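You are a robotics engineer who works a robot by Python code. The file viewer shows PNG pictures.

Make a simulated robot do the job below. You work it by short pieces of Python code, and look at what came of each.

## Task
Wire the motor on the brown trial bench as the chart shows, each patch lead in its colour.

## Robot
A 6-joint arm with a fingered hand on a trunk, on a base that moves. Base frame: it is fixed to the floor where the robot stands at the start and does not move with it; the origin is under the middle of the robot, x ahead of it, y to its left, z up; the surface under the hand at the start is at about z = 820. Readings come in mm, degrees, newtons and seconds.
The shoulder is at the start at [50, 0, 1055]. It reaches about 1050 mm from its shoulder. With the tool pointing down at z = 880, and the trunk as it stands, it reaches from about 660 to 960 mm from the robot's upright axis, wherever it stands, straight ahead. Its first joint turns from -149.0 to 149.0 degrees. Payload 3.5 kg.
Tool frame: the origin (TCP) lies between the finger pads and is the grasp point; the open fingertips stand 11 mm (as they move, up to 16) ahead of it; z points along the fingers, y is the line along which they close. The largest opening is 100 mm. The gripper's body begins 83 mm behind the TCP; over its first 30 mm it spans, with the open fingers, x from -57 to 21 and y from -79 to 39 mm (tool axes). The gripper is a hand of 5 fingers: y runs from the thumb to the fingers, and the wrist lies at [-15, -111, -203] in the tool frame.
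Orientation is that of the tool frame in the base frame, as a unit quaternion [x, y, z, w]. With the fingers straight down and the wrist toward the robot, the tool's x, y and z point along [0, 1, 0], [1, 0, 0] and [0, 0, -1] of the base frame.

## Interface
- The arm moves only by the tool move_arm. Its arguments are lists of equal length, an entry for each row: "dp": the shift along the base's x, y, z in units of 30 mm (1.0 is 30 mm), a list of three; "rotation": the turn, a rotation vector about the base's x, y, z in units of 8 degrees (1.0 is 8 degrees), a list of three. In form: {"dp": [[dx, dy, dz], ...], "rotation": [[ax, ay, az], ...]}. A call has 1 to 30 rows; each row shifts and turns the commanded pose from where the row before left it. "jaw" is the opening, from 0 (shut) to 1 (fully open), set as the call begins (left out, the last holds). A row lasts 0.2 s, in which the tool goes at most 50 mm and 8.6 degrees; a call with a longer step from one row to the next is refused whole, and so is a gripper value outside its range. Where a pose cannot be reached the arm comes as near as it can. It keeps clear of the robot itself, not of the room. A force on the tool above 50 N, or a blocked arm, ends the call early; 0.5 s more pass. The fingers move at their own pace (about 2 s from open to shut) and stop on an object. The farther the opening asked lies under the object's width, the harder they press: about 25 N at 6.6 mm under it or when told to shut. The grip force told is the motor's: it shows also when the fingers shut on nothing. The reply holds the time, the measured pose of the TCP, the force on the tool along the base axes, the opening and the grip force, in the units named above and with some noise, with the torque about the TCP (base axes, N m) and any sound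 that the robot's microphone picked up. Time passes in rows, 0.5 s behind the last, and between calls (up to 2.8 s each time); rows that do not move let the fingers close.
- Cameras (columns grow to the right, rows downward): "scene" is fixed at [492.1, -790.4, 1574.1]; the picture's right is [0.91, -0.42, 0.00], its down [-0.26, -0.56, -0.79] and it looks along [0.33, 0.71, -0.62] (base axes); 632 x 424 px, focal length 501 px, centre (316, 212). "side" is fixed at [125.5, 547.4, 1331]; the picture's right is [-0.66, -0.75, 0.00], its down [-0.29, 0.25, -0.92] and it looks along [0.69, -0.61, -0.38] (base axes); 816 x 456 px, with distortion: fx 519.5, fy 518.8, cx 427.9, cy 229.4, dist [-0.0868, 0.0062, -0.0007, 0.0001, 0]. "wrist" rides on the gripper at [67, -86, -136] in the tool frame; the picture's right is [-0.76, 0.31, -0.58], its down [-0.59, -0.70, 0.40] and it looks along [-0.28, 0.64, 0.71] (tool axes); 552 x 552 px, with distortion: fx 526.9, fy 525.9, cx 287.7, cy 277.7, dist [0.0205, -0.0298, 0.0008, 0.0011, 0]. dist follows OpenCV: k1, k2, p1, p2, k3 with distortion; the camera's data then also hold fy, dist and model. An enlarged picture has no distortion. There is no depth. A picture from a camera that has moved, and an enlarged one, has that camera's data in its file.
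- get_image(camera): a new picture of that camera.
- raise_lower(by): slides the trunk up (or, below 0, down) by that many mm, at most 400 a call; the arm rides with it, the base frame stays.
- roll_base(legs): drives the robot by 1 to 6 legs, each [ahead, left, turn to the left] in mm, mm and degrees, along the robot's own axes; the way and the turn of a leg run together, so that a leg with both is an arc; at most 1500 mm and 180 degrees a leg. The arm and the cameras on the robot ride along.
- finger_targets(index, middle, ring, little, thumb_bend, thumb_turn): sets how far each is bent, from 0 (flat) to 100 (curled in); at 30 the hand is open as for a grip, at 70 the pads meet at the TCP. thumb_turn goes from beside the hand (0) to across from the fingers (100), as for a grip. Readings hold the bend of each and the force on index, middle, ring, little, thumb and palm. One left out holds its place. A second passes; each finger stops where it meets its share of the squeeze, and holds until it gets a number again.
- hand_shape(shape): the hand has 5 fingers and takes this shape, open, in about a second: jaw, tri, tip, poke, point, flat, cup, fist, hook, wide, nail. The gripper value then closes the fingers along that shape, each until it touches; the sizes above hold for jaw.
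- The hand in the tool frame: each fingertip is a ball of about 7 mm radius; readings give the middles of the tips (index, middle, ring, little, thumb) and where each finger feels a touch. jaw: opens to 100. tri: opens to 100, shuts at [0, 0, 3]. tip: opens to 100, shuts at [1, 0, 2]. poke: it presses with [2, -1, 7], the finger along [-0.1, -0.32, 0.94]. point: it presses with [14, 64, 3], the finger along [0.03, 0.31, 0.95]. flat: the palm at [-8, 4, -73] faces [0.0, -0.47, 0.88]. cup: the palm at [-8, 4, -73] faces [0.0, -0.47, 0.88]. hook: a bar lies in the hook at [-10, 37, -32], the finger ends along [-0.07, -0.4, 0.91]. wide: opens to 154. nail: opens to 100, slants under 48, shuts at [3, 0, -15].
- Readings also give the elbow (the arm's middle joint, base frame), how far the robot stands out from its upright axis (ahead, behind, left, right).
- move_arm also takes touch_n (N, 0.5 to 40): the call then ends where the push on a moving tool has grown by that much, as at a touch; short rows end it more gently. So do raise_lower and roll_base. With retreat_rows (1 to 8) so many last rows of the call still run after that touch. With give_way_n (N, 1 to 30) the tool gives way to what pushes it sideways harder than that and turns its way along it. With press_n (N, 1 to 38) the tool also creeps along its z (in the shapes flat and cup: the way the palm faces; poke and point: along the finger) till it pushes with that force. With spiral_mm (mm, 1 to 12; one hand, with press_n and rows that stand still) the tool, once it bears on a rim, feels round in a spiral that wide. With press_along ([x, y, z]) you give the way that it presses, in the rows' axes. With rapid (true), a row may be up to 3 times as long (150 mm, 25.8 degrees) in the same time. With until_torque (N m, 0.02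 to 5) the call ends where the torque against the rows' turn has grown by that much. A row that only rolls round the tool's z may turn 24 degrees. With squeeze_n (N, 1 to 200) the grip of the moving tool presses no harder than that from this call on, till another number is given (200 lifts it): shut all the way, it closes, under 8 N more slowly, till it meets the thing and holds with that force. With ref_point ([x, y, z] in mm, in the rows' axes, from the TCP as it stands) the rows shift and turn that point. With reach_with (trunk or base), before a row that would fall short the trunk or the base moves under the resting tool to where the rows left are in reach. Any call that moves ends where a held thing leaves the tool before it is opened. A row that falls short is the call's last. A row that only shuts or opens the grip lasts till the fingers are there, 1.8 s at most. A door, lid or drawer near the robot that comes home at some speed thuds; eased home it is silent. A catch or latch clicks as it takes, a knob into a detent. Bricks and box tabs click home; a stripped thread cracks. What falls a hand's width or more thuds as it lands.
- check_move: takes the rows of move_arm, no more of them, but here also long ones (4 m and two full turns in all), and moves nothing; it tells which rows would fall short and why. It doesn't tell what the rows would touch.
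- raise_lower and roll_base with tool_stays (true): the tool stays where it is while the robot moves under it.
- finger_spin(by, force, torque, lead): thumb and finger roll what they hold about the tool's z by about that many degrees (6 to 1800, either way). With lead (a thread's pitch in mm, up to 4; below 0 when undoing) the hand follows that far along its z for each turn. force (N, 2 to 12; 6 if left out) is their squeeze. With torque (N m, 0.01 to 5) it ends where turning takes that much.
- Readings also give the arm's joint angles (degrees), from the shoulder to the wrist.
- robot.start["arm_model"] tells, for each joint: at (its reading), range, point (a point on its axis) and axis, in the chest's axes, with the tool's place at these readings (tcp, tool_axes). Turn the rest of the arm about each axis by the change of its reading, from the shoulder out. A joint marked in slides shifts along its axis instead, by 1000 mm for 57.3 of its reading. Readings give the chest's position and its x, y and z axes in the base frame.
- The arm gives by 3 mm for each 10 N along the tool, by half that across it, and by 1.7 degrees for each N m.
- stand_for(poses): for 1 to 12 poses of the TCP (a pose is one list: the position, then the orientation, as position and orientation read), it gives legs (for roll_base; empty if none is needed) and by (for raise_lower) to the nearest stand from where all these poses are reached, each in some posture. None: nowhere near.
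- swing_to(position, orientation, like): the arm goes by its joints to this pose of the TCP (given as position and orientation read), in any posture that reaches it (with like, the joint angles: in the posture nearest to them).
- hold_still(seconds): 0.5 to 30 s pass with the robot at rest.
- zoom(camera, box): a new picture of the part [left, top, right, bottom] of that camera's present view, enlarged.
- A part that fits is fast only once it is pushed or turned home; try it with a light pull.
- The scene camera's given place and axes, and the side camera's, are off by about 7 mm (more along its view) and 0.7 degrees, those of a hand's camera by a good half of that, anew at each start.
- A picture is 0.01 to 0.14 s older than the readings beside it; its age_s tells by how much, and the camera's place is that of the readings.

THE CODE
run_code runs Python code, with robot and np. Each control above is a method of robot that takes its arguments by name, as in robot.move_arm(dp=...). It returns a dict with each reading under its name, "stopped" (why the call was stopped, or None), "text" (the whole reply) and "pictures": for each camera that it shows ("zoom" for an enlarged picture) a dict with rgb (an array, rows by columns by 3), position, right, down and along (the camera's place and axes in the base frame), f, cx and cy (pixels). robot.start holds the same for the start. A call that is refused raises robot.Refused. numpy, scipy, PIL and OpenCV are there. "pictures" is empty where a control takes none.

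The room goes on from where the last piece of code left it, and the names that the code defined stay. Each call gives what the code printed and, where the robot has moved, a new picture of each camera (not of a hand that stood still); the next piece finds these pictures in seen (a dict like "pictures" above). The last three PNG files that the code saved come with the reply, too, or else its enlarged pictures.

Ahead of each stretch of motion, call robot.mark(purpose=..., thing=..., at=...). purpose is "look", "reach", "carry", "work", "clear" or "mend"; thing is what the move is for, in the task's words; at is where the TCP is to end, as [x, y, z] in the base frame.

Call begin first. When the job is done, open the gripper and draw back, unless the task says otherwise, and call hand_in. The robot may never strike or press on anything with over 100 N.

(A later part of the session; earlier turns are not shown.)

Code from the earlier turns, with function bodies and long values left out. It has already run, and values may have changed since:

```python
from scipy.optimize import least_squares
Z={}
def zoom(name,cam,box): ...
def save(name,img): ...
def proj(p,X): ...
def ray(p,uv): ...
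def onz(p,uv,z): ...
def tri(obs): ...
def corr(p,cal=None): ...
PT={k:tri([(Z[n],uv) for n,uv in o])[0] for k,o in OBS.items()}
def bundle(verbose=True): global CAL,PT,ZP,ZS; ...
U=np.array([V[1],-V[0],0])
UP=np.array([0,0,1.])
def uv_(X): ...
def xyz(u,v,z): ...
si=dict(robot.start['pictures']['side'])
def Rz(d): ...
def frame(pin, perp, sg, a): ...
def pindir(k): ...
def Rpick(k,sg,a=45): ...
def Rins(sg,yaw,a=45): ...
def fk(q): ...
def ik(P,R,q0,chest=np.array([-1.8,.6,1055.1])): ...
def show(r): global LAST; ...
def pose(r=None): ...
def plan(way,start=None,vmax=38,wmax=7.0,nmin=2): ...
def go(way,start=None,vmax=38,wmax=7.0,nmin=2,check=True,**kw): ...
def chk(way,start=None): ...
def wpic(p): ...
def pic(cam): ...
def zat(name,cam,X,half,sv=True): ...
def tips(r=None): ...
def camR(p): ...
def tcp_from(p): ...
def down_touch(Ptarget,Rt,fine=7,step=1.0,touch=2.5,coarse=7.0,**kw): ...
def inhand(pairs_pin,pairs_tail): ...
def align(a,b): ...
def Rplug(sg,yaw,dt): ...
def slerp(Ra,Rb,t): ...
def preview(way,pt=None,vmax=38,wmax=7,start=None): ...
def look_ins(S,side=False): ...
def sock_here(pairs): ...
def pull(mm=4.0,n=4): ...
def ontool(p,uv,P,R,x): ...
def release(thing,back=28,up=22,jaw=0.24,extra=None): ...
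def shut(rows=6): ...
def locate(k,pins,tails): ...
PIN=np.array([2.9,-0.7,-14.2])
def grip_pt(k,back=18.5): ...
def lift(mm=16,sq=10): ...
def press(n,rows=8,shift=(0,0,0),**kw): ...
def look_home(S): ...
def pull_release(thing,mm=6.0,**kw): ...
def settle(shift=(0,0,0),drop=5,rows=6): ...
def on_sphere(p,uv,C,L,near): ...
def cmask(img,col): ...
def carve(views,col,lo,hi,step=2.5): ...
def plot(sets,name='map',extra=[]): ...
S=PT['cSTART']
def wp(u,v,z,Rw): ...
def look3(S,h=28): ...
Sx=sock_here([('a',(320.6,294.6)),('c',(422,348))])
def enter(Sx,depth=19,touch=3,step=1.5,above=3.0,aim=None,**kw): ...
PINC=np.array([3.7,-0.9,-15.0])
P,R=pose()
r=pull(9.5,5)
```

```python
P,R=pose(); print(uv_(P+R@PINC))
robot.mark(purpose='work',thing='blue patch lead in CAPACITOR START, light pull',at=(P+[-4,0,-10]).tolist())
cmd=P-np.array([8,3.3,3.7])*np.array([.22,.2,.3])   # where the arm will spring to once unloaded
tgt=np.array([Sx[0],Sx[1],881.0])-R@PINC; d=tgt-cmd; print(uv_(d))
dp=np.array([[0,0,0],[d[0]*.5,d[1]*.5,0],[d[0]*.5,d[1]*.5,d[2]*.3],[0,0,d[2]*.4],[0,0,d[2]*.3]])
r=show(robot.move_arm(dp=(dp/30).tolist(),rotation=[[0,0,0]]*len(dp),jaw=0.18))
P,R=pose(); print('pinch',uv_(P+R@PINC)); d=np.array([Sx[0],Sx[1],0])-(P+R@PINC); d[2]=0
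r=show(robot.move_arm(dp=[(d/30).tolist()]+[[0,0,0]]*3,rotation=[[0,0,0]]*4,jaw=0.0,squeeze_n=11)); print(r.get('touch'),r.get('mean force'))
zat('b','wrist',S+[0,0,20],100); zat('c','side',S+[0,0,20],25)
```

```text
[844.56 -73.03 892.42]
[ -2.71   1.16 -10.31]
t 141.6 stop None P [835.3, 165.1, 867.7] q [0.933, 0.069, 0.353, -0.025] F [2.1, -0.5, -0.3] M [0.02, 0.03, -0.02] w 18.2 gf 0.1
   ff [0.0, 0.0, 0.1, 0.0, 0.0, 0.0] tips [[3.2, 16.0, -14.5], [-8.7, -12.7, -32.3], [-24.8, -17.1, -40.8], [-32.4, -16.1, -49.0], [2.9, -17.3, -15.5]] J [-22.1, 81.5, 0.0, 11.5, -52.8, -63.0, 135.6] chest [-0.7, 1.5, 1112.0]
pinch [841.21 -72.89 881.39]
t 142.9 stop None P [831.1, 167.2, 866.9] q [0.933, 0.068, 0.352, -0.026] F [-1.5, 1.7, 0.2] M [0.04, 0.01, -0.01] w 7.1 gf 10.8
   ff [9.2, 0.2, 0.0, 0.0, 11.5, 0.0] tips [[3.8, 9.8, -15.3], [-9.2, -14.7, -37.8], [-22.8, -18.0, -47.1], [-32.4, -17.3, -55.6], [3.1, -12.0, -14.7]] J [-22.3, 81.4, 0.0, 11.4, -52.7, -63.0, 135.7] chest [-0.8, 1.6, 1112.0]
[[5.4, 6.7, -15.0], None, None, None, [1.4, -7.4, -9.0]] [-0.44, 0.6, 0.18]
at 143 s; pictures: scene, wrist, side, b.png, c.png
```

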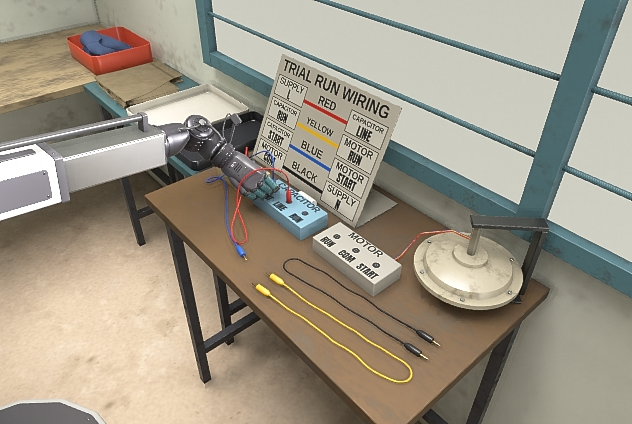

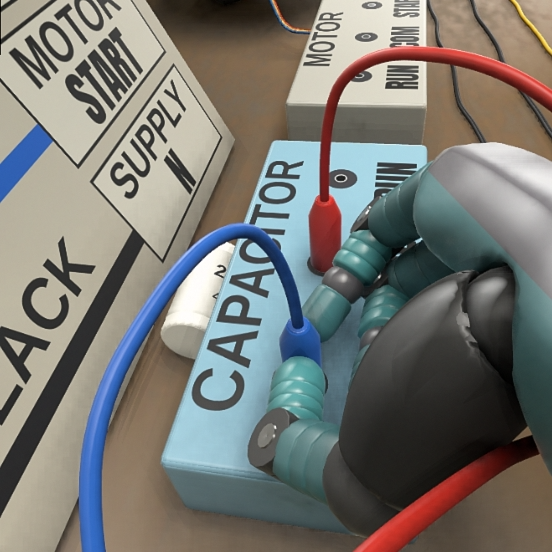

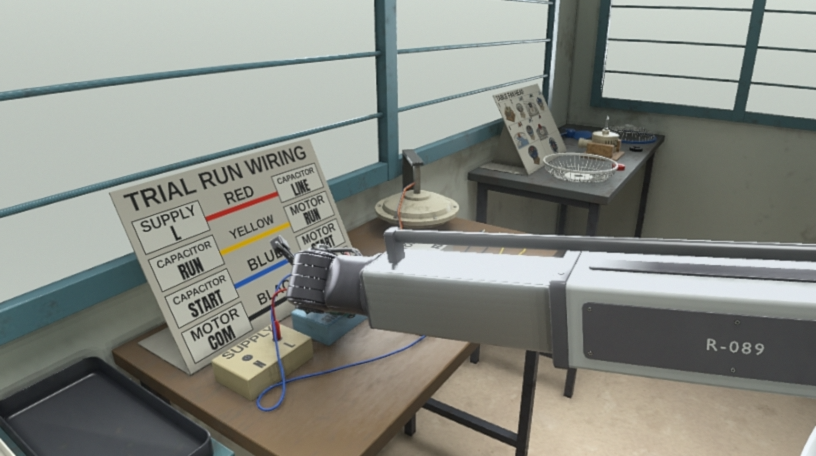

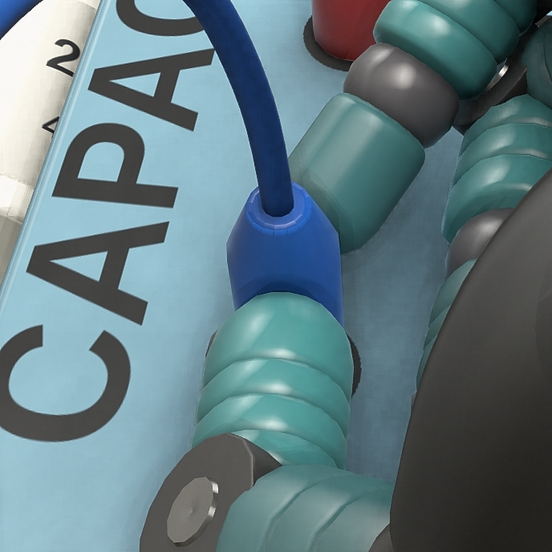

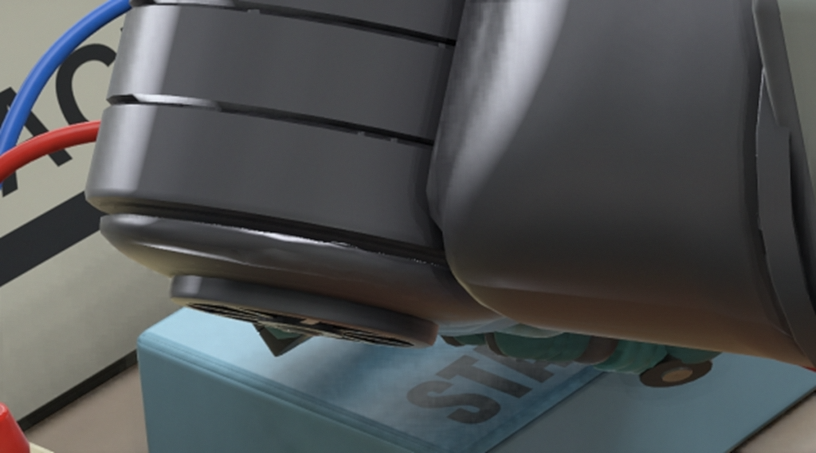

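```python
z0=pose()[0][2]; r=pull(2.0,2)
ok=r['mean force'][2]<-1.5 and pose()[0][2]-z0<1.8; print(ok)
if ok:
    P,R=pose(); way=[(P+xyz(-2,0,3),R),(P+xyz(-16,0,35),R),(P+xyz(-40,0,95),R),(P+xyz(-75,0,135),R)]
    robot.mark(purpose='clear',thing='blue patch lead in CAPACITOR START',at=way[-1][0].tolist())
    dp,dr=plan(way,None,22,7); dp=[[0,0,0]]+dp; dr=[[0,0,0]]+dr
    r=show(robot.move_arm(dp=dp,rotation=dr,jaw=0.21))
zat('a','scene',xyz(760,-50,880),75); zat('c','side',xyz(770,-30,870),85)
```

```text
t 144.0 stop None P [830.1, 166.7, 868.7] q [0.933, 0.069, 0.353, -0.027] F [-1.4, 1.0, -3.0] M [0.07, 0.01, -0.02] w 5.7 gf 11.1
   ff [9.3, 0.1, 0.1, 0.1, 12.1, 0.0] tips [[4.6, 9.0, -15.6], [-7.8, -15.7, -49.3], [-22.9, -20.1, -55.7], [-31.2, -16.8, -62.9], [3.1, -12.0, -14.7]] J [-22.2, 81.5, 0.0, 11.4, -52.7, -63.1, 135.7] chest [-0.6, 1.7, 1112.0]
   dz 1.8 ['mean force: [-1.3, 1.76, -2.2]']
False
at 144 s; pictures: scene, wrist, side, a.png, c.png
```

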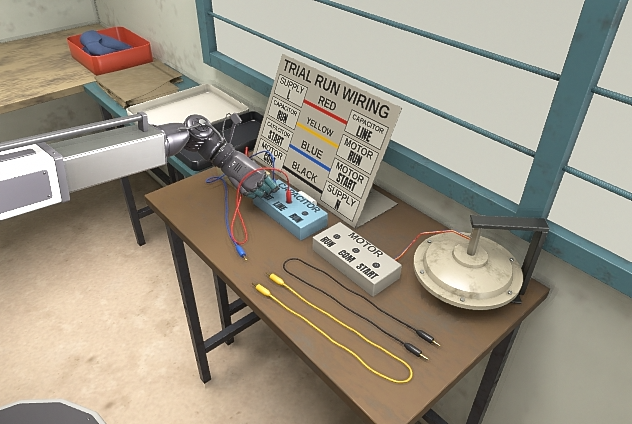

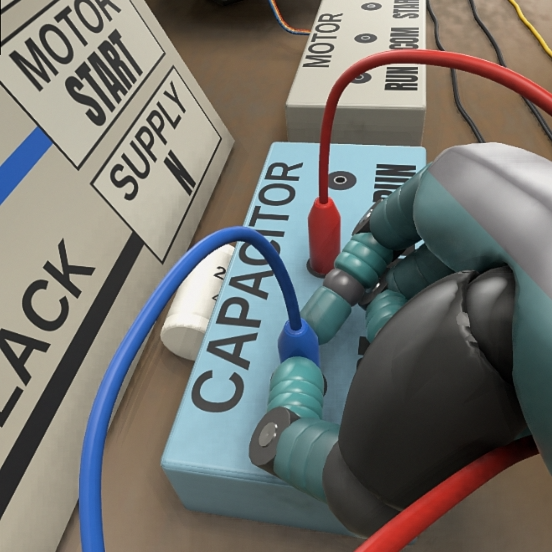

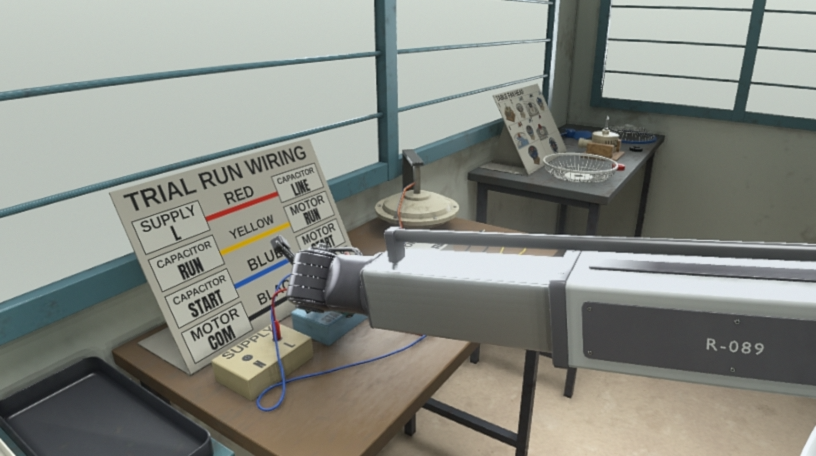

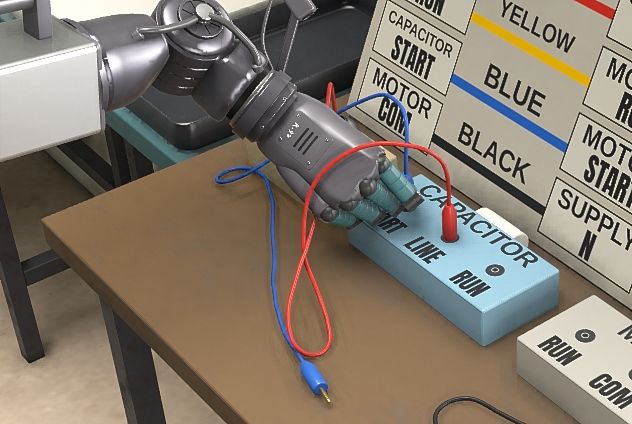

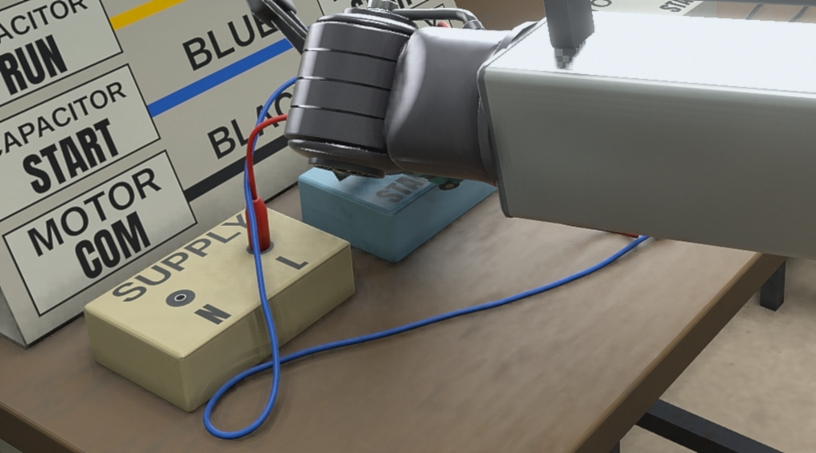

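```python
P,R=pose(); way=[(P+xyz(-2,0,2),R),(P+xyz(-16,0,35),R),(P+xyz(-40,0,95),R),(P+xyz(-75,-10,135),R)]
robot.mark(purpose='clear',thing='blue patch lead in CAPACITOR START',at=way[-1][0].tolist())
dp,dr=plan(way,None,22,7); dp=[[0,0,0]]+dp; dr=[[0,0,0]]+dr
r=show(robot.move_arm(dp=dp,rotation=dr,jaw=0.21))
zat('a','scene',xyz(760,-70,880),75); zat('c','side',xyz(790,-40,880),70); zat('b','scene',xyz(660,-290,827),32)
print(proj(corr(Z['b']),[PT[k] for k in('Y1p','Y1t','Y2p','Y2t')]))
```

```text
t 147.2 stop None P [763.4, 134.5, 1005.1] q [0.933, 0.068, 0.351, -0.026] F [-0.4, -0.2, 0.1] M [-0.02, -0.01, 0.03] w 21.4 gf 0.0
   ff [0.1, 0.1, 0.0, 0.0, 0.0, 0.0] tips [[3.5, 17.9, -13.6], [-7.8, -12.0, -33.1], [-24.7, -16.9, -40.4], [-32.7, -15.9, -49.4], [1.8, -19.0, -14.6]] J [-21.9, 93.4, 0.0, 6.8, -48.7, -70.4, 125.4] chest [-1.6, 1.2, 1112.0]
[[292.24 144.81]
 [409.3  221.42]
 [200.5  213.71]
 [317.96 294.74]]
at 147 s; pictures: scene, wrist, side, a.png, c.png, b.png
```

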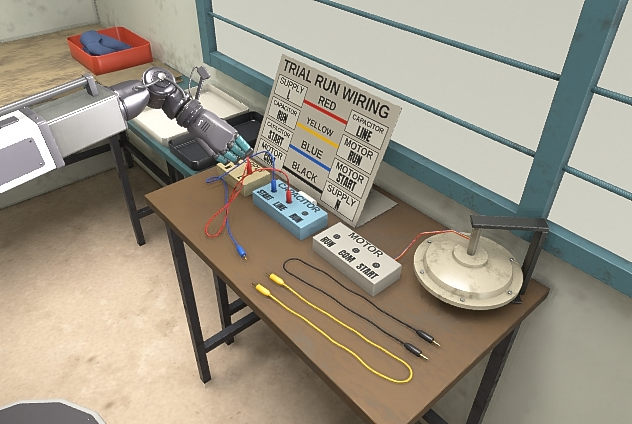

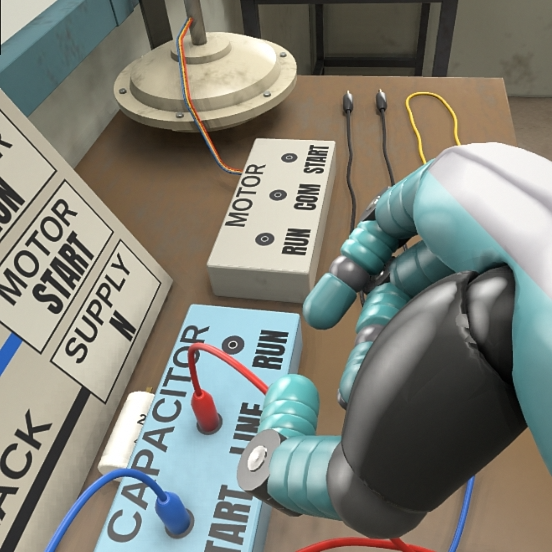

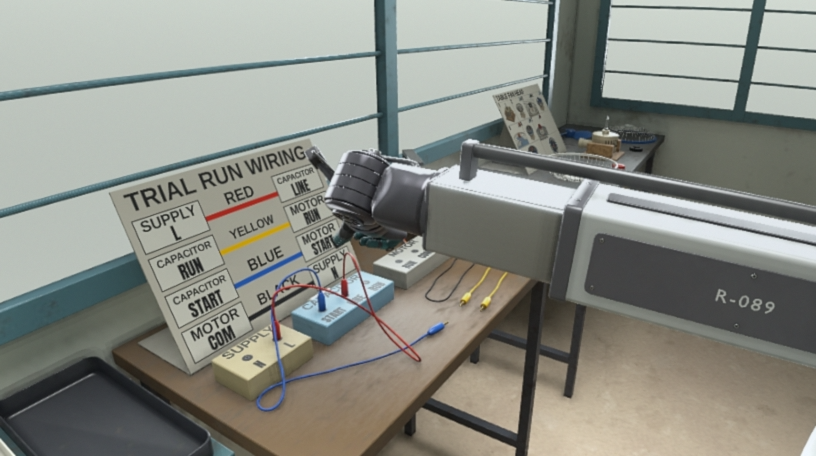

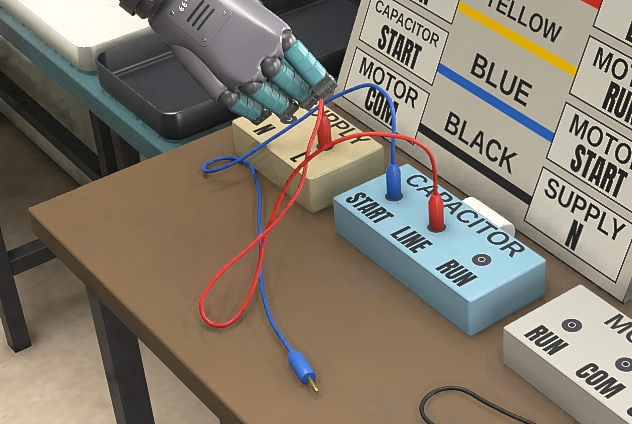

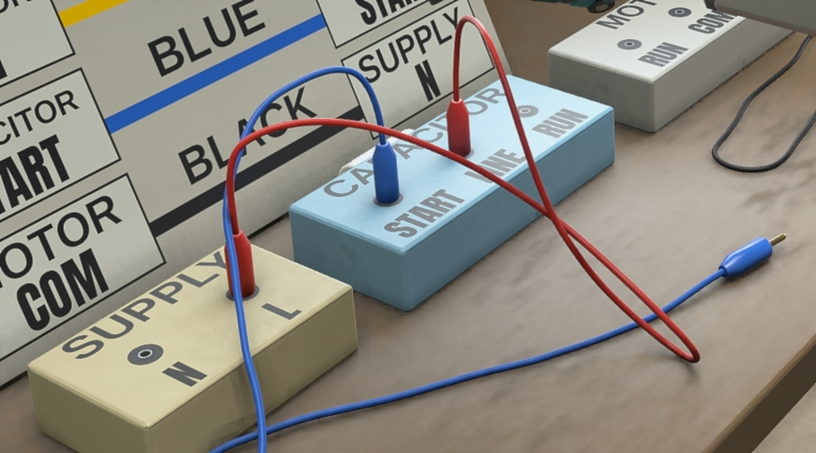

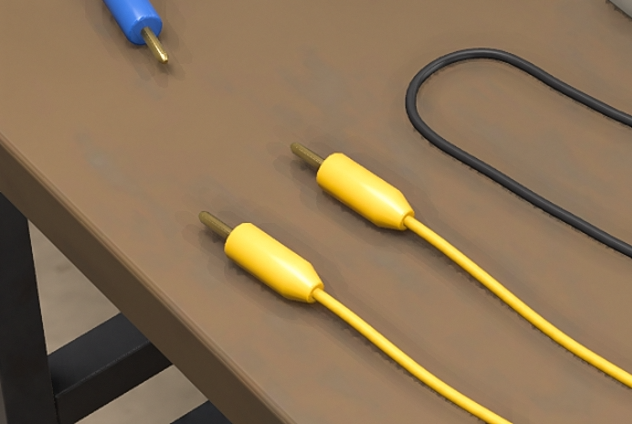

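```python
sc,_=pic('scene'); wi,_=pic('wrist')
print('shaft',uv_(tri([(corr(sc),(471,252)),(corr(si),(417,193)),(corr(wi),(196,44))])[0]))
print('rim bolts',[uv_(tri([(corr(sc),a),(corr(wi),b)])[0]) for a,b in [((422,271),(265,97)),((459,297),(285,52))]])
zat('a','scene',xyz(777,-597,827),30); zat('b','wrist',xyz(777,-597,827),50)
for n in 'ab': print(proj(corr(Z[n]),[PT[k] for k in('K1p','K1t','K2p','K2t')]).round(1).tolist())
G=grip_pt('K2',16); Rg=Rpick('K2',-1,50); Pt=np.array([G[0],G[1],838.0])-1.5*Rg[:,1]-Rg@PIN
P,R=pose()
way=[wp(750,-280,1000,slerp(R,Rg,.45)),wp(752,-530,925,slerp(R,Rg,.92)),(Pt+[0,0,26],Rg),(Pt,Rg)]
preview(way,vmax=38,wmax=7.2)
```

```text
shaft [ 963.42 -555.33  915.72]
rim bolts [array([ 880.11, -505.23,  879.28]), array([ 873.63, -598.54,  886.39])]
[[455.0, 225.7], [287.6, 117.5], [372.1, 321.7], [201.6, 208.7]]
[[181.7, 213.5], [184.0, 328.7], [357.2, 206.5], [371.4, 322.1]]
0 pinch [ 763.  -89. 1018.] pin  cam [ 743.    2. 1150.] wrist [ 641.   39. 1148.] little [ 699. -112. 1016.] [-21.  93.   7. -49. -70. 123.]
2 pinch [ 759. -126. 1017.] pin  cam [ 742.  -23. 1140.] wrist [ 636.    1. 1147.] little [ 699. -157. 1026.] [-18.  93.   6. -49. -66. 109.]
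4 pinch [ 755. -173. 1013.] pin  cam [ 738.  -56. 1124.] wrist [ 632.  -46. 1143.] little [ 702. -210. 1035.] [-13.  93.   6. -49. -61.  93.]
6 pinch [ 753. -222. 1008.] pin  cam [ 732.  -93. 1105.] wrist [ 628.  -96. 1138.] little [ 709. -263. 1042.] [ -8.  93.   6. -48. -54.  76.]
8 pinch [ 750. -272. 1001.] pin  cam [ 722. -136. 1083.] wrist [ 625. -148. 1131.] little [ 719. -314. 1046.] [ -3.  92.   7. -45. -48.  59.]
10 pinch [ 749. -327.  992.] pin  cam [ 709. -185. 1059.] wrist [ 623. -203. 1123.] little [ 731. -365. 1046.] [  2.  91.   7. -41. -42.  39.]
12 pinch [ 749. -385.  979.] pin  cam [ 695. -242. 1032.] wrist [ 623. -263. 1111.] little [ 745. -417. 1039.] [  7.  90.   8. -35. -36.  17.]
14 pinch [ 750. -445.  961.] pin  cam [ 680. -305. 1003.] wrist [ 624. -324. 1094.] little [ 759. -467. 1025.] [ 12.  88.  10. -26. -31.  -7.]
16 pinch [ 751. -504.  937.] pin  cam [ 668. -370.  972.] wrist [ 626. -384. 1071.] little [ 772. -516. 1002.] [ 16.  87.  12. -16. -28. -30.]
18 pinch [ 754. -567.  902.] pin  cam [ 658. -440.  932.] wrist [ 629. -447. 1037.] little [ 782. -569.  964.] [ 21.  84.  14.  -6. -25. -53.]
20 pinch [ 755. -593.  849.] pin  cam [ 655. -469.  878.] wrist [ 631. -473.  984.] little [ 786. -591.  910.] [ 22.  80.  16.  -1. -21. -62.]
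21 pinch [ 755. -593.  838.] pin  cam [ 655. -469.  867.] wrist [ 631. -473.  973.] little [ 786. -591.  899.] [ 22.  79.  16.  -2. -20. -61.]
every row is in reach
at 147 s; pictures: scene, wrist, side, a.png, b.png
```

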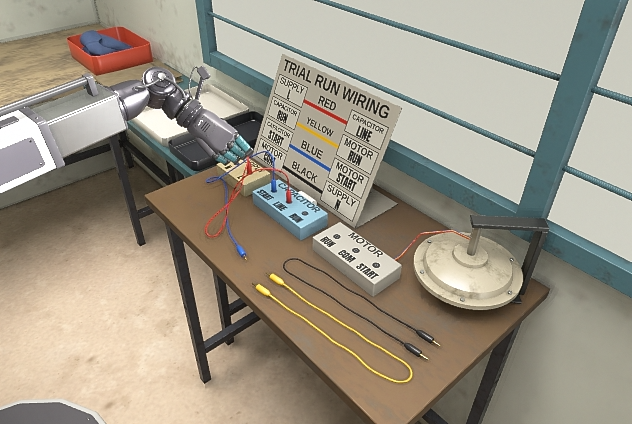

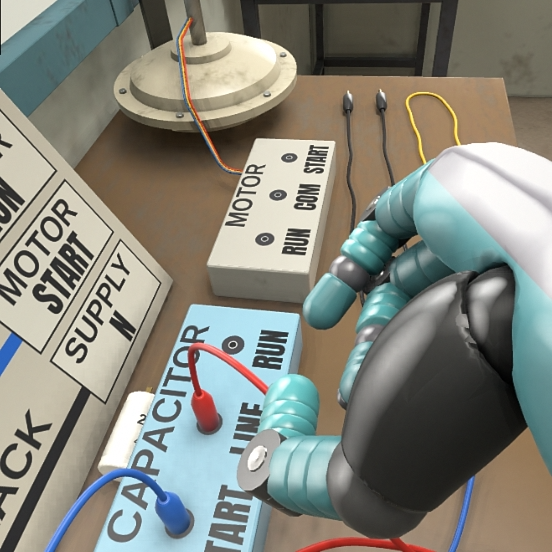

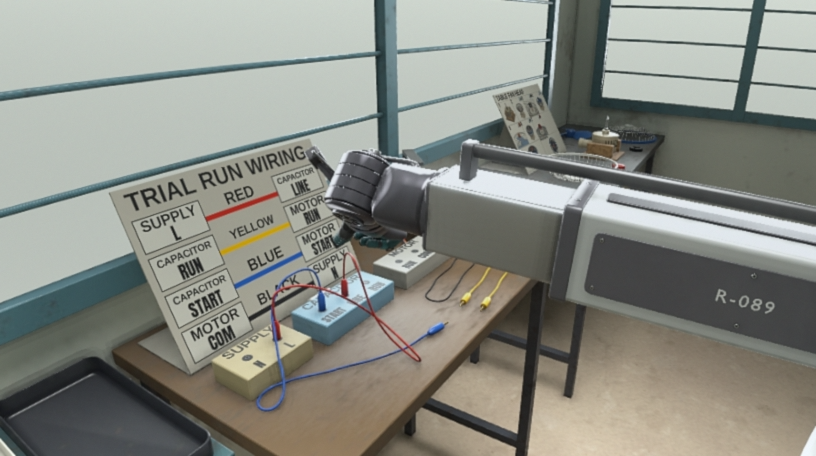

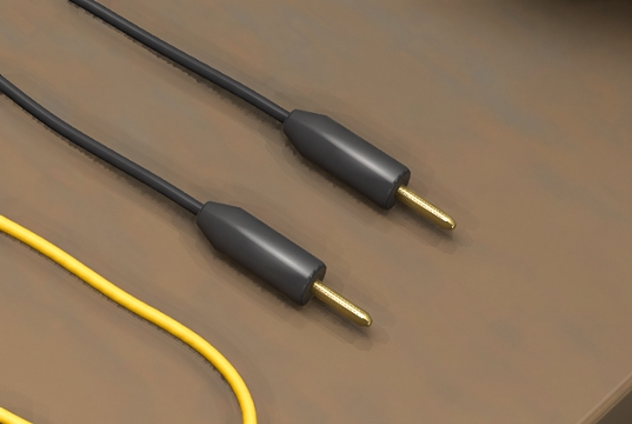

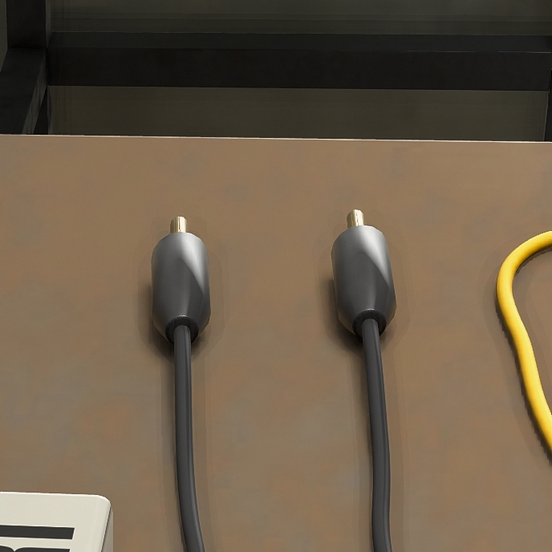

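```python
zat('a','scene',xyz(940,-555,880),50); zat('b','wrist',xyz(940,-555,880),105)
```

```text
at 147 s; pictures: a.png, b.png
```

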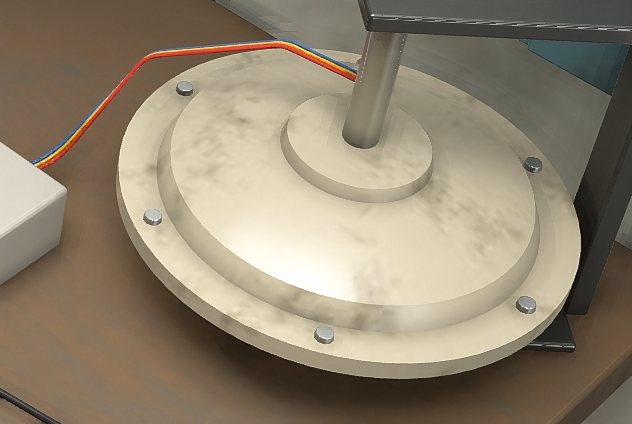

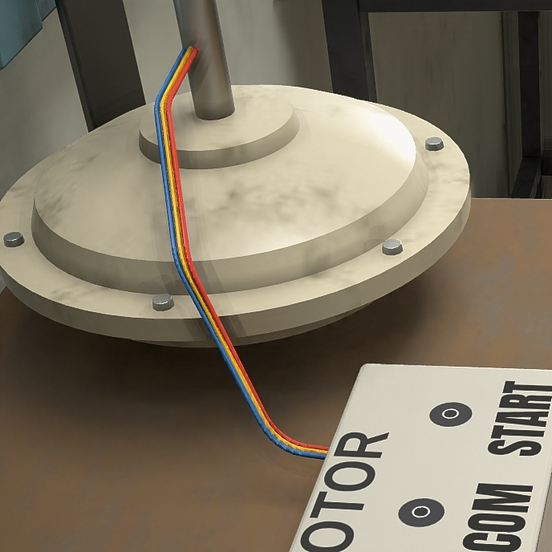

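```python
B=[tri([(corr(Z['a']),a),(corr(Z['b']),b)]) for a,b in [((184,88),(163,301)),((152,216),(393,245)),((323,333),(434,143))]]
for X,e in B: print(uv_(X),np.array(e))
zr=np.mean([b[0][2] for b in B])-3.5
pts=np.array([uv_(onz(corr(Z['a']),a,zr)) for a in [(119,160),(135,225),(200,300),(300,349),(400,364),(500,343),(570,285),(580,230)]])
s=least_squares(lambda x:np.hypot(pts[:,0]-x[0],pts[:,1]-x[1])-x[2],[960,-555,100]); print(zr,s.x,s.fun)
print(uv_(onz(corr(Z['b']),(471,185),zr)))
P,R=pose()
for nm,t in [('PIP',(6,47,-38)),('MCP',(8,39,-78)),('back',(-10,39,-83)),('midPIP',(-10,32,-32)),('littleMCP',(-45,30,-85))]:
    Rk=Rpick('K1',-1,50); Gk=grip_pt('K1'); Gk[2]=828.5; print(nm,uv_(Gk+Rk@(np.array(t)-PIN)))
```

```text
[ 960.88 -459.14  881.78] [0.24 0.24]
[ 877.05 -507.29  882.05] [0.17 0.17]
[ 877.56 -603.54  881.55] [0.13 0.13]
878.2927376522044 [ 962.54 -555.36  106.8 ] [-0.12 -0.77  0.73  0.83  0.18 -1.57 -0.09  0.8 ]
[ 854.84 -569.07  878.29]
PIP [ 842.48 -565.46  841.42]
MCP [ 831.14 -534.56  865.6 ]
back [ 831.96 -542.26  882.61]
midPIP [ 829.14 -581.85  849.82]
littleMCP [ 825.23 -564.06  910.7 ]
at 147 s; pictures: none, as the robot has not moved
```

```python
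Pt=np.array([G[0],G[1],833.0])-1.5*Rg[:,1]-Rg@PIN
way=[wp(750,-280,1000,slerp(R,Rg,.45)),wp(752,-530,925,slerp(R,Rg,.92)),(Pt+[0,0,30],Rg),(Pt,Rg)]
robot.mark(purpose='reach',thing='black patch lead, nearer plug (slide aside)',at=Pt.tolist())
r=go(way,vmax=38,wmax=7.2)
print([uv_(t) for t in tips()[[0,4]]],uv_(G))
zat('a','scene',G+[0,0,10]+10*U,35); zat('b','wrist',G+10*U,130)
```

```text
t 152.7 stop None P [894.5, -366.4, 827.4] q [0.503, 0.753, -0.234, 0.354] F [0.2, -0.7, -0.2] M [0.0, 0.0, -0.01] w 21.4 gf 0.1
   ff [0.0, 0.1, 0.0, 0.1, 0.0, 0.0] tips [[3.5, 17.9, -13.6], [-7.8, -12.0, -33.1], [-24.7, -16.9, -40.4], [-32.7, -15.9, -49.4], [1.8, -19.0, -14.6]] J [21.8, 78.9, 0.0, 15.7, -2.2, -19.6, -60.7] chest [-0.5, -0.6, 1113.5]
   rows 22 err [-1.95  3.41  1.31] [-0.12 -0.28 -0.18]
[array([ 772.91, -587.06,  833.48]), array([ 736.27, -591.49,  835.29])] [ 756.82 -592.73  827.39]
at 153 s; pictures: scene, wrist, side, a.png, b.png
```

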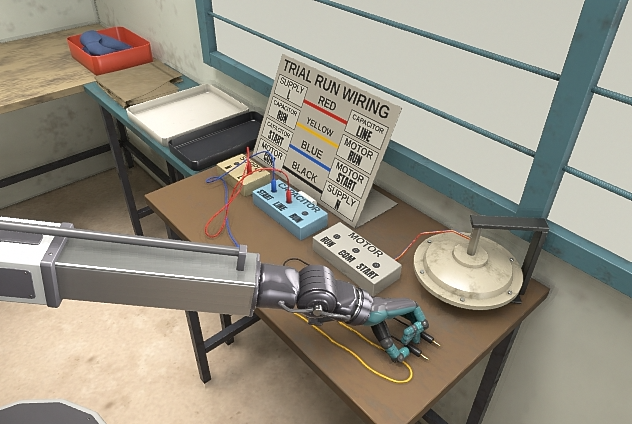

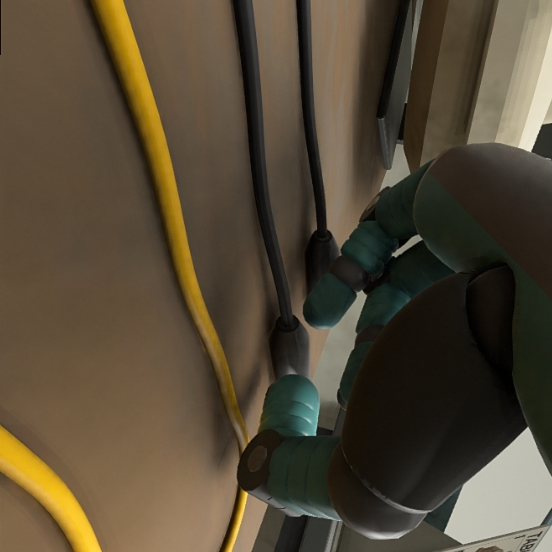

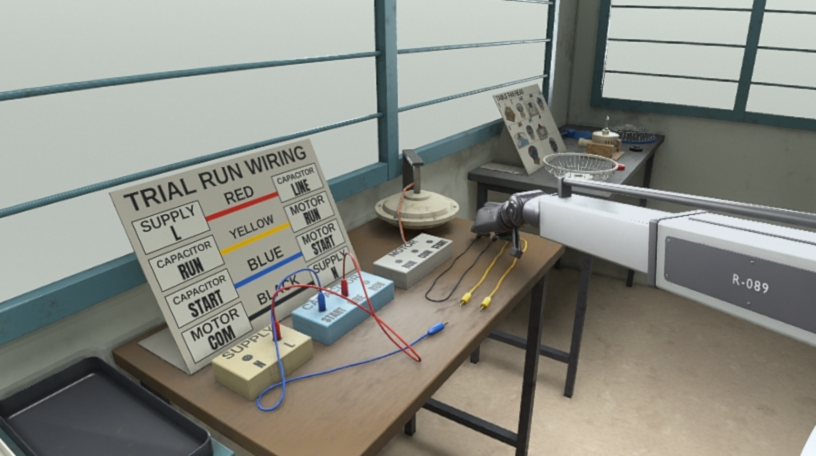

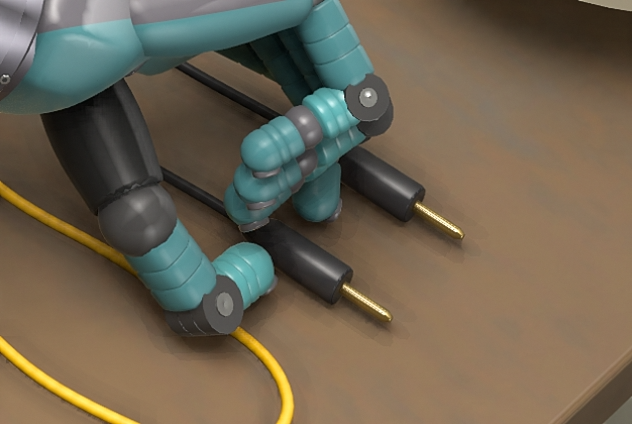

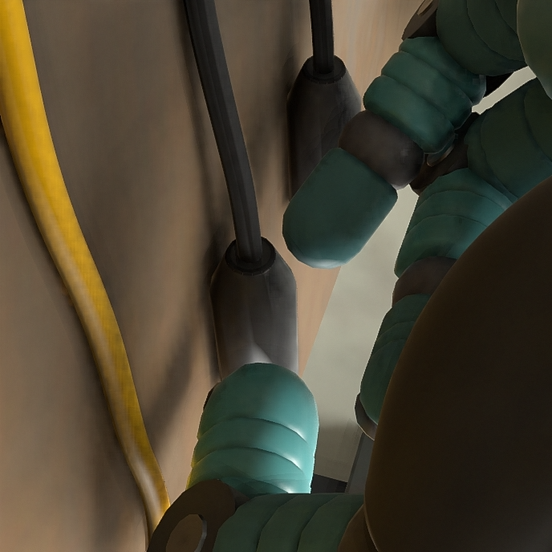

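```python
P,R=pose(); IDN=np.array([3.5,17.9,-13.6]); y=R[:,1]
robot.mark(purpose='work',thing='black patch lead, nearer plug (slide aside)',at=(P-33*y).tolist())
dp=np.array([-1*y-1.2*UP,-3*y-1.2*UP]+[-5*y]*6+[-2*y]); dr=np.zeros_like(dp); ax=np.cross(UP,y); dr[:2]=1.5*ax/np.linalg.norm(ax)
print('thumb rises',np.cross(np.radians(dr.sum(0)),R@[0,-60,0])[2])
r=show(robot.move_arm(dp=(dp/30).tolist(),rotation=(dr/8).tolist(),ref_point=(R@IDN).tolist(),touch_n=6))
if r['stopped'] is None:
    G=grip_pt('K1',17); Rg=Rpick('K1',-1,50); Pt=np.array([G[0],G[1],843.0])-3*Rg[:,1]-Rg@PIN
    robot.mark(purpose='reach',thing='black patch lead, farther plug',at=(Pt-[0,0,14]).tolist())
    P,R=pose()
    r=go([(P+3*y+[0,0,16],R),(Pt-14*y+[0,0,6],Rg),(Pt,Rg)],vmax=14,wmax=4)
print([uv_(t) for t in tips()[[0,4]]],uv_(G))
zat('a','scene',G+[0,0,10]-15*U,42); zat('b','wrist',G,130)
print(proj(corr(Z['a']),[PT['K1p'],PT['K1t']]),proj(corr(Z['b']),[PT['K1t']]))
```

```text
thumb rises 3.141570920118916
t 154.9 stop None P [862.9, -382.6, 825.7] q [0.493, 0.76, -0.253, 0.34] F [-0.6, 0.0, 0.0] M [0.0, 0.0, 0.02] w 21.4 gf 0.0
   ff [0.2, 0.1, 0.0, 0.0, 0.1, 0.1] tips [[3.5, 17.9, -13.6], [-7.8, -12.0, -33.1], [-24.7, -16.9, -40.4], [-32.7, -15.9, -49.4], [1.8, -19.0, -14.6]] J [23.6, 79.0, 0.0, 14.5, -0.9, -21.8, -64.6] chest [-0.6, -0.6, 1113.5]
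t 157.0 stop None P [932.1, -355.4, 835.6] q [0.505, 0.753, -0.234, 0.351] F [-0.1, 0.4, 0.4] M [0.0, 0.0, 0.0] w 21.4 gf 0.1
   ff [0.0, 0.0, 0.0, 0.1, 0.1, 0.0] tips [[3.5, 17.9, -13.6], [-7.8, -12.0, -33.1], [-24.7, -16.9, -40.4], [-32.7, -15.9, -49.4], [1.8, -19.0, -14.6]] J [20.0, 80.0, 0.0, 17.3, -7.5, -21.2, -54.5] chest [-0.4, -0.5, 1113.5]
   rows 9 err [-0.48  0.33 -0.49] [ 0.14 -0.07  0.06]
[array([ 812.16, -587.11,  841.72]), array([ 775.51, -591.38,  843.59])] [ 797.03 -589.14  827.32]
[[419.62 260.2 ]
 [299.94 182.86]] [[266.78 205.31]]
at 157 s; pictures: scene, wrist, side, a.png, b.png
```

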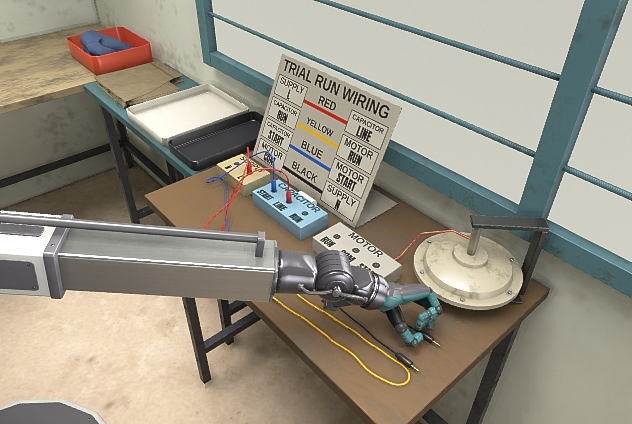

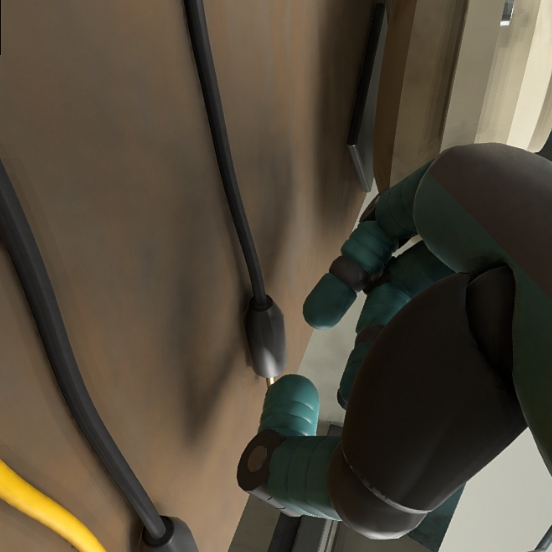

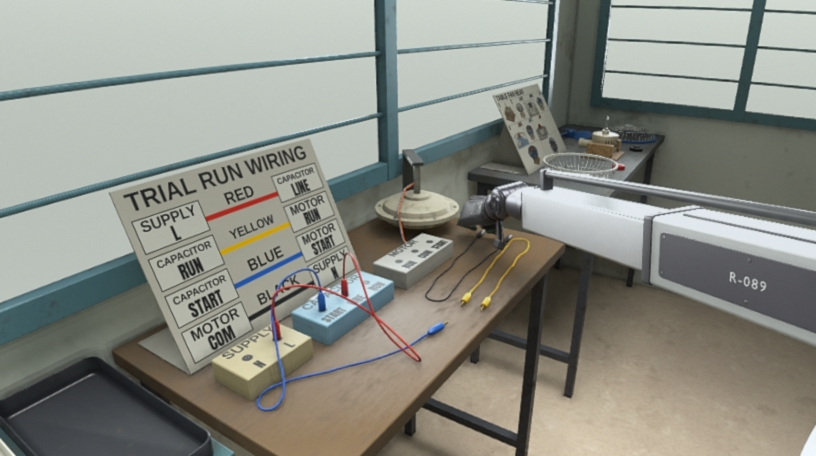

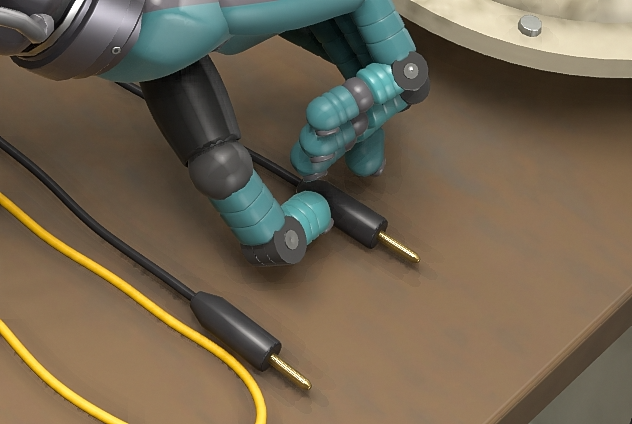

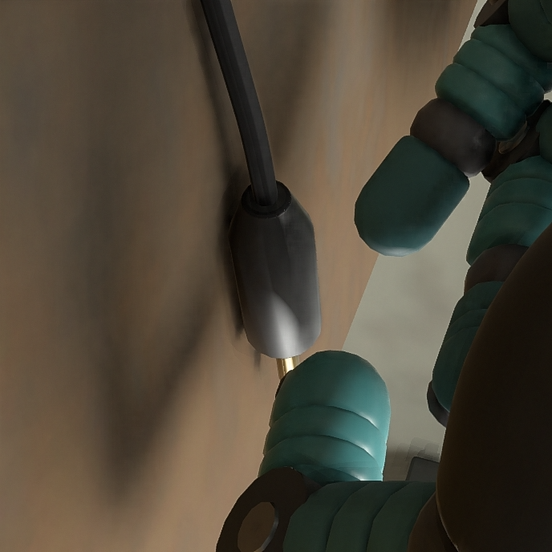

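```python
def settle(shift=(0,0,0),drop=5,rows=7):
    dp=np.zeros((rows,3)); dp[:2]=np.array(shift)/2; dp[:3,2]-=drop*np.array([.4,.35,.25])
    r=show(robot.move_arm(dp=(dp/30).tolist(),rotation=[[0,0,0]]*rows,press_n=3,press_along=[0,0,-1])); print(r.get('touch'),[uv_(t) for t in tips()[[0,4]]]); return r
r=settle(xyz(2.5,0,0),drop=10)
if tips()[[0,4],2].mean()<830.6:
    r=shut()
    if r['finger_force']>4 and 4<r['gripper_width']<10:
        robot.mark(purpose='carry',thing='black patch lead to MOTOR COM',at=(PT['mCOM']+[0,0,40]).tolist())
        r=lift()
C=tips()[[0,4]].mean(0); zat('a','scene',C,26); zat('b','wrist',C,90)
```

```text
t 158.7 stop None P [934.0, -354.4, 821.1] q [0.505, 0.753, -0.233, 0.351] F [0.1, -0.2, 4.2] M [0.08, 0.0, -0.02] w 21.3 gf 0.1
   ff [2.8, 0.1, 0.0, 0.0, 1.3, 0.0] tips [[2.9, 16.5, -13.7], [-7.8, -12.0, -33.1], [-24.7, -16.9, -40.4], [-32.7, -15.9, -49.4], [1.8, -19.0, -14.6]] J [19.9, 79.0, 0.0, 17.6, -7.9, -20.0, -54.0] chest [-0.9, -0.4, 1113.6]
[[6.3, 17.3, -5.6], None, None, None, [7.4, -17.7, -8.1]] [array([ 812.89, -587.13,  827.78]), array([ 777.59, -590.98,  829.07])]
t 160.4 stop None P [934.0, -353.6, 821.2] q [0.505, 0.753, -0.233, 0.351] F [1.0, -1.3, 4.1] M [0.08, -0.04, 0.01] w 8.5 gf 5.3
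   ff [7.9, 0.0, 0.0, 0.0, 3.9, 0.0] tips [[3.4, 11.2, -15.1], [-7.7, -16.1, -41.0], [-23.5, -18.7, -47.6], [-31.2, -18.5, -56.6], [2.9, -12.1, -15.0]] J [19.9, 79.0, 0.0, 17.5, -7.9, -20.0, -53.9] chest [-0.8, -0.4, 1113.6]
[[6.2, 8.0, -11.6], None, None, None, [2.7, -5.9, -13.8]] [array([ 807.69, -585.55,  828.38]), array([ 784.57, -588.46,  828.61])]
t 161.6 stop None P [934.6, -355.5, 835.7] q [0.504, 0.754, -0.234, 0.351] F [-0.2, 0.2, 0.5] M [0.01, -0.03, -0.03] w 7.6 gf 4.4
   ff [4.7, 0.0, 0.0, 0.0, 4.8, 0.0] tips [[3.4, 11.2, -15.1], [-7.5, -14.9, -46.0], [-23.1, -18.9, -52.4], [-31.3, -16.2, -61.1], [2.9, -12.1, -15.0]] J [19.9, 80.1, 0.0, 17.4, -7.5, -21.2, -54.4] chest [-0.4, -0.5, 1113.5]
[[4.7, 5.8, -13.4], None, None, None, [3.1, -5.3, -13.8]]
at 162 s; pictures: scene, wrist, side, a.png, b.png
```

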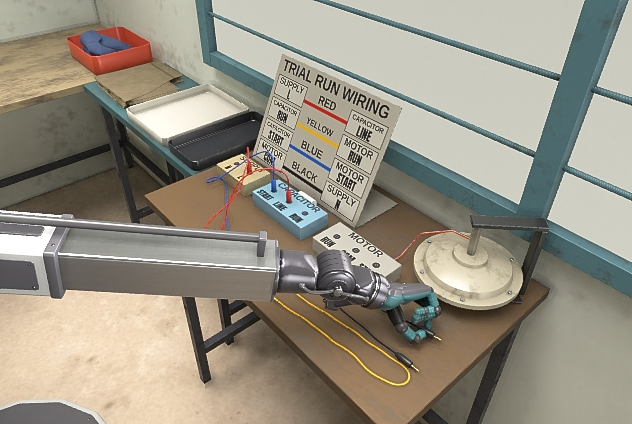

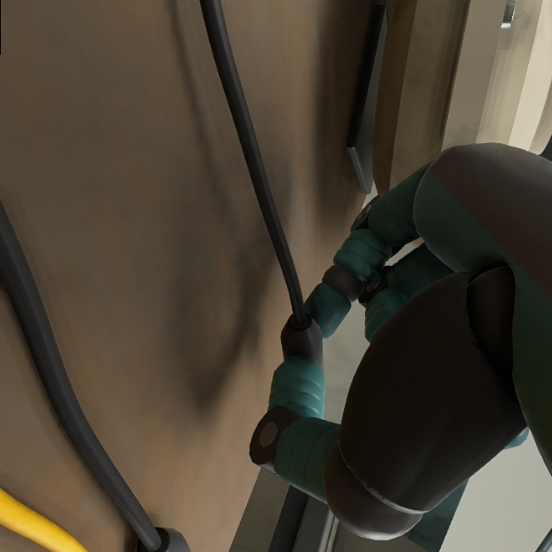

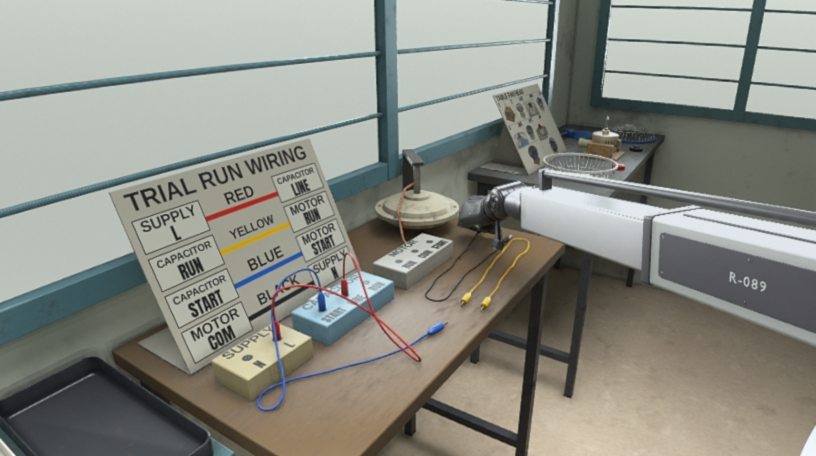

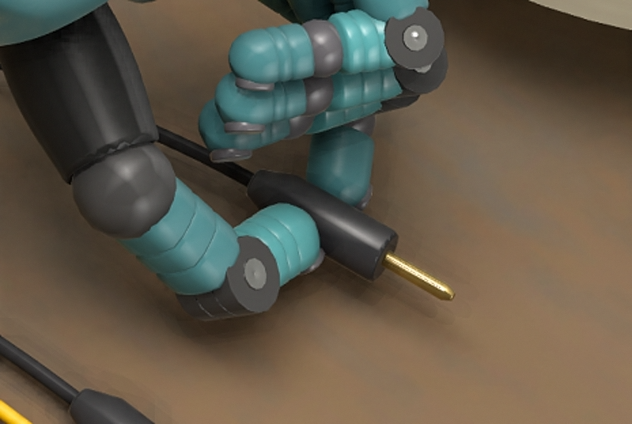

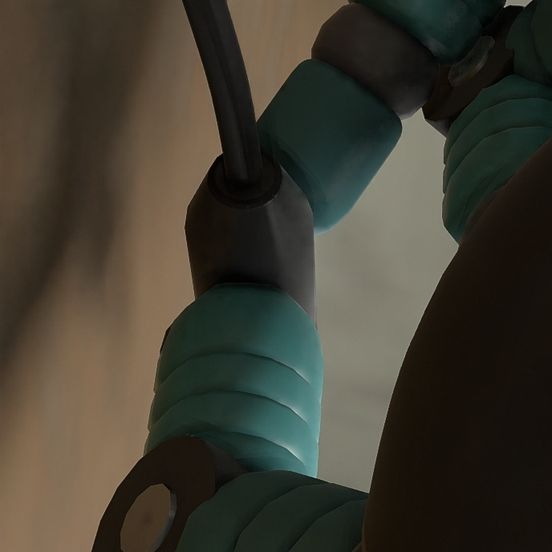

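```python
dp=np.array([xyz(-1,0,2),xyz(-3,0,3),xyz(-3,0,3)])
r=show(robot.move_arm(dp=(dp/30).tolist(),rotation=[[0,0,0]]*len(dp),jaw=0.0,squeeze_n=11)); print(r.get('touch'))
C=tips()[[0,4]].mean(0); zat('a','scene',C,26); zat('b','wrist',C,90)
```

```text
t 162.6 stop None P [927.9, -355.4, 842.9] q [0.504, 0.754, -0.234, 0.351] F [0.1, 0.5, -0.3] M [-0.02, 0.0, 0.02] w 7.6 gf 4.9
   ff [4.8, 0.0, 0.0, 0.1, 4.7, 0.1] tips [[3.4, 11.2, -15.1], [-7.5, -14.9, -46.0], [-23.1, -18.9, -52.4], [-31.3, -16.2, -61.1], [2.9, -12.1, -15.0]] J [20.2, 80.6, 0.0, 17.0, -6.7, -21.6, -55.3] chest [-0.5, -0.5, 1113.5]
[[4.4, 6.9, -13.7], None, None, None, [2.4, -6.0, -14.0]]
at 163 s; pictures: scene, wrist, side, a.png, b.png
```

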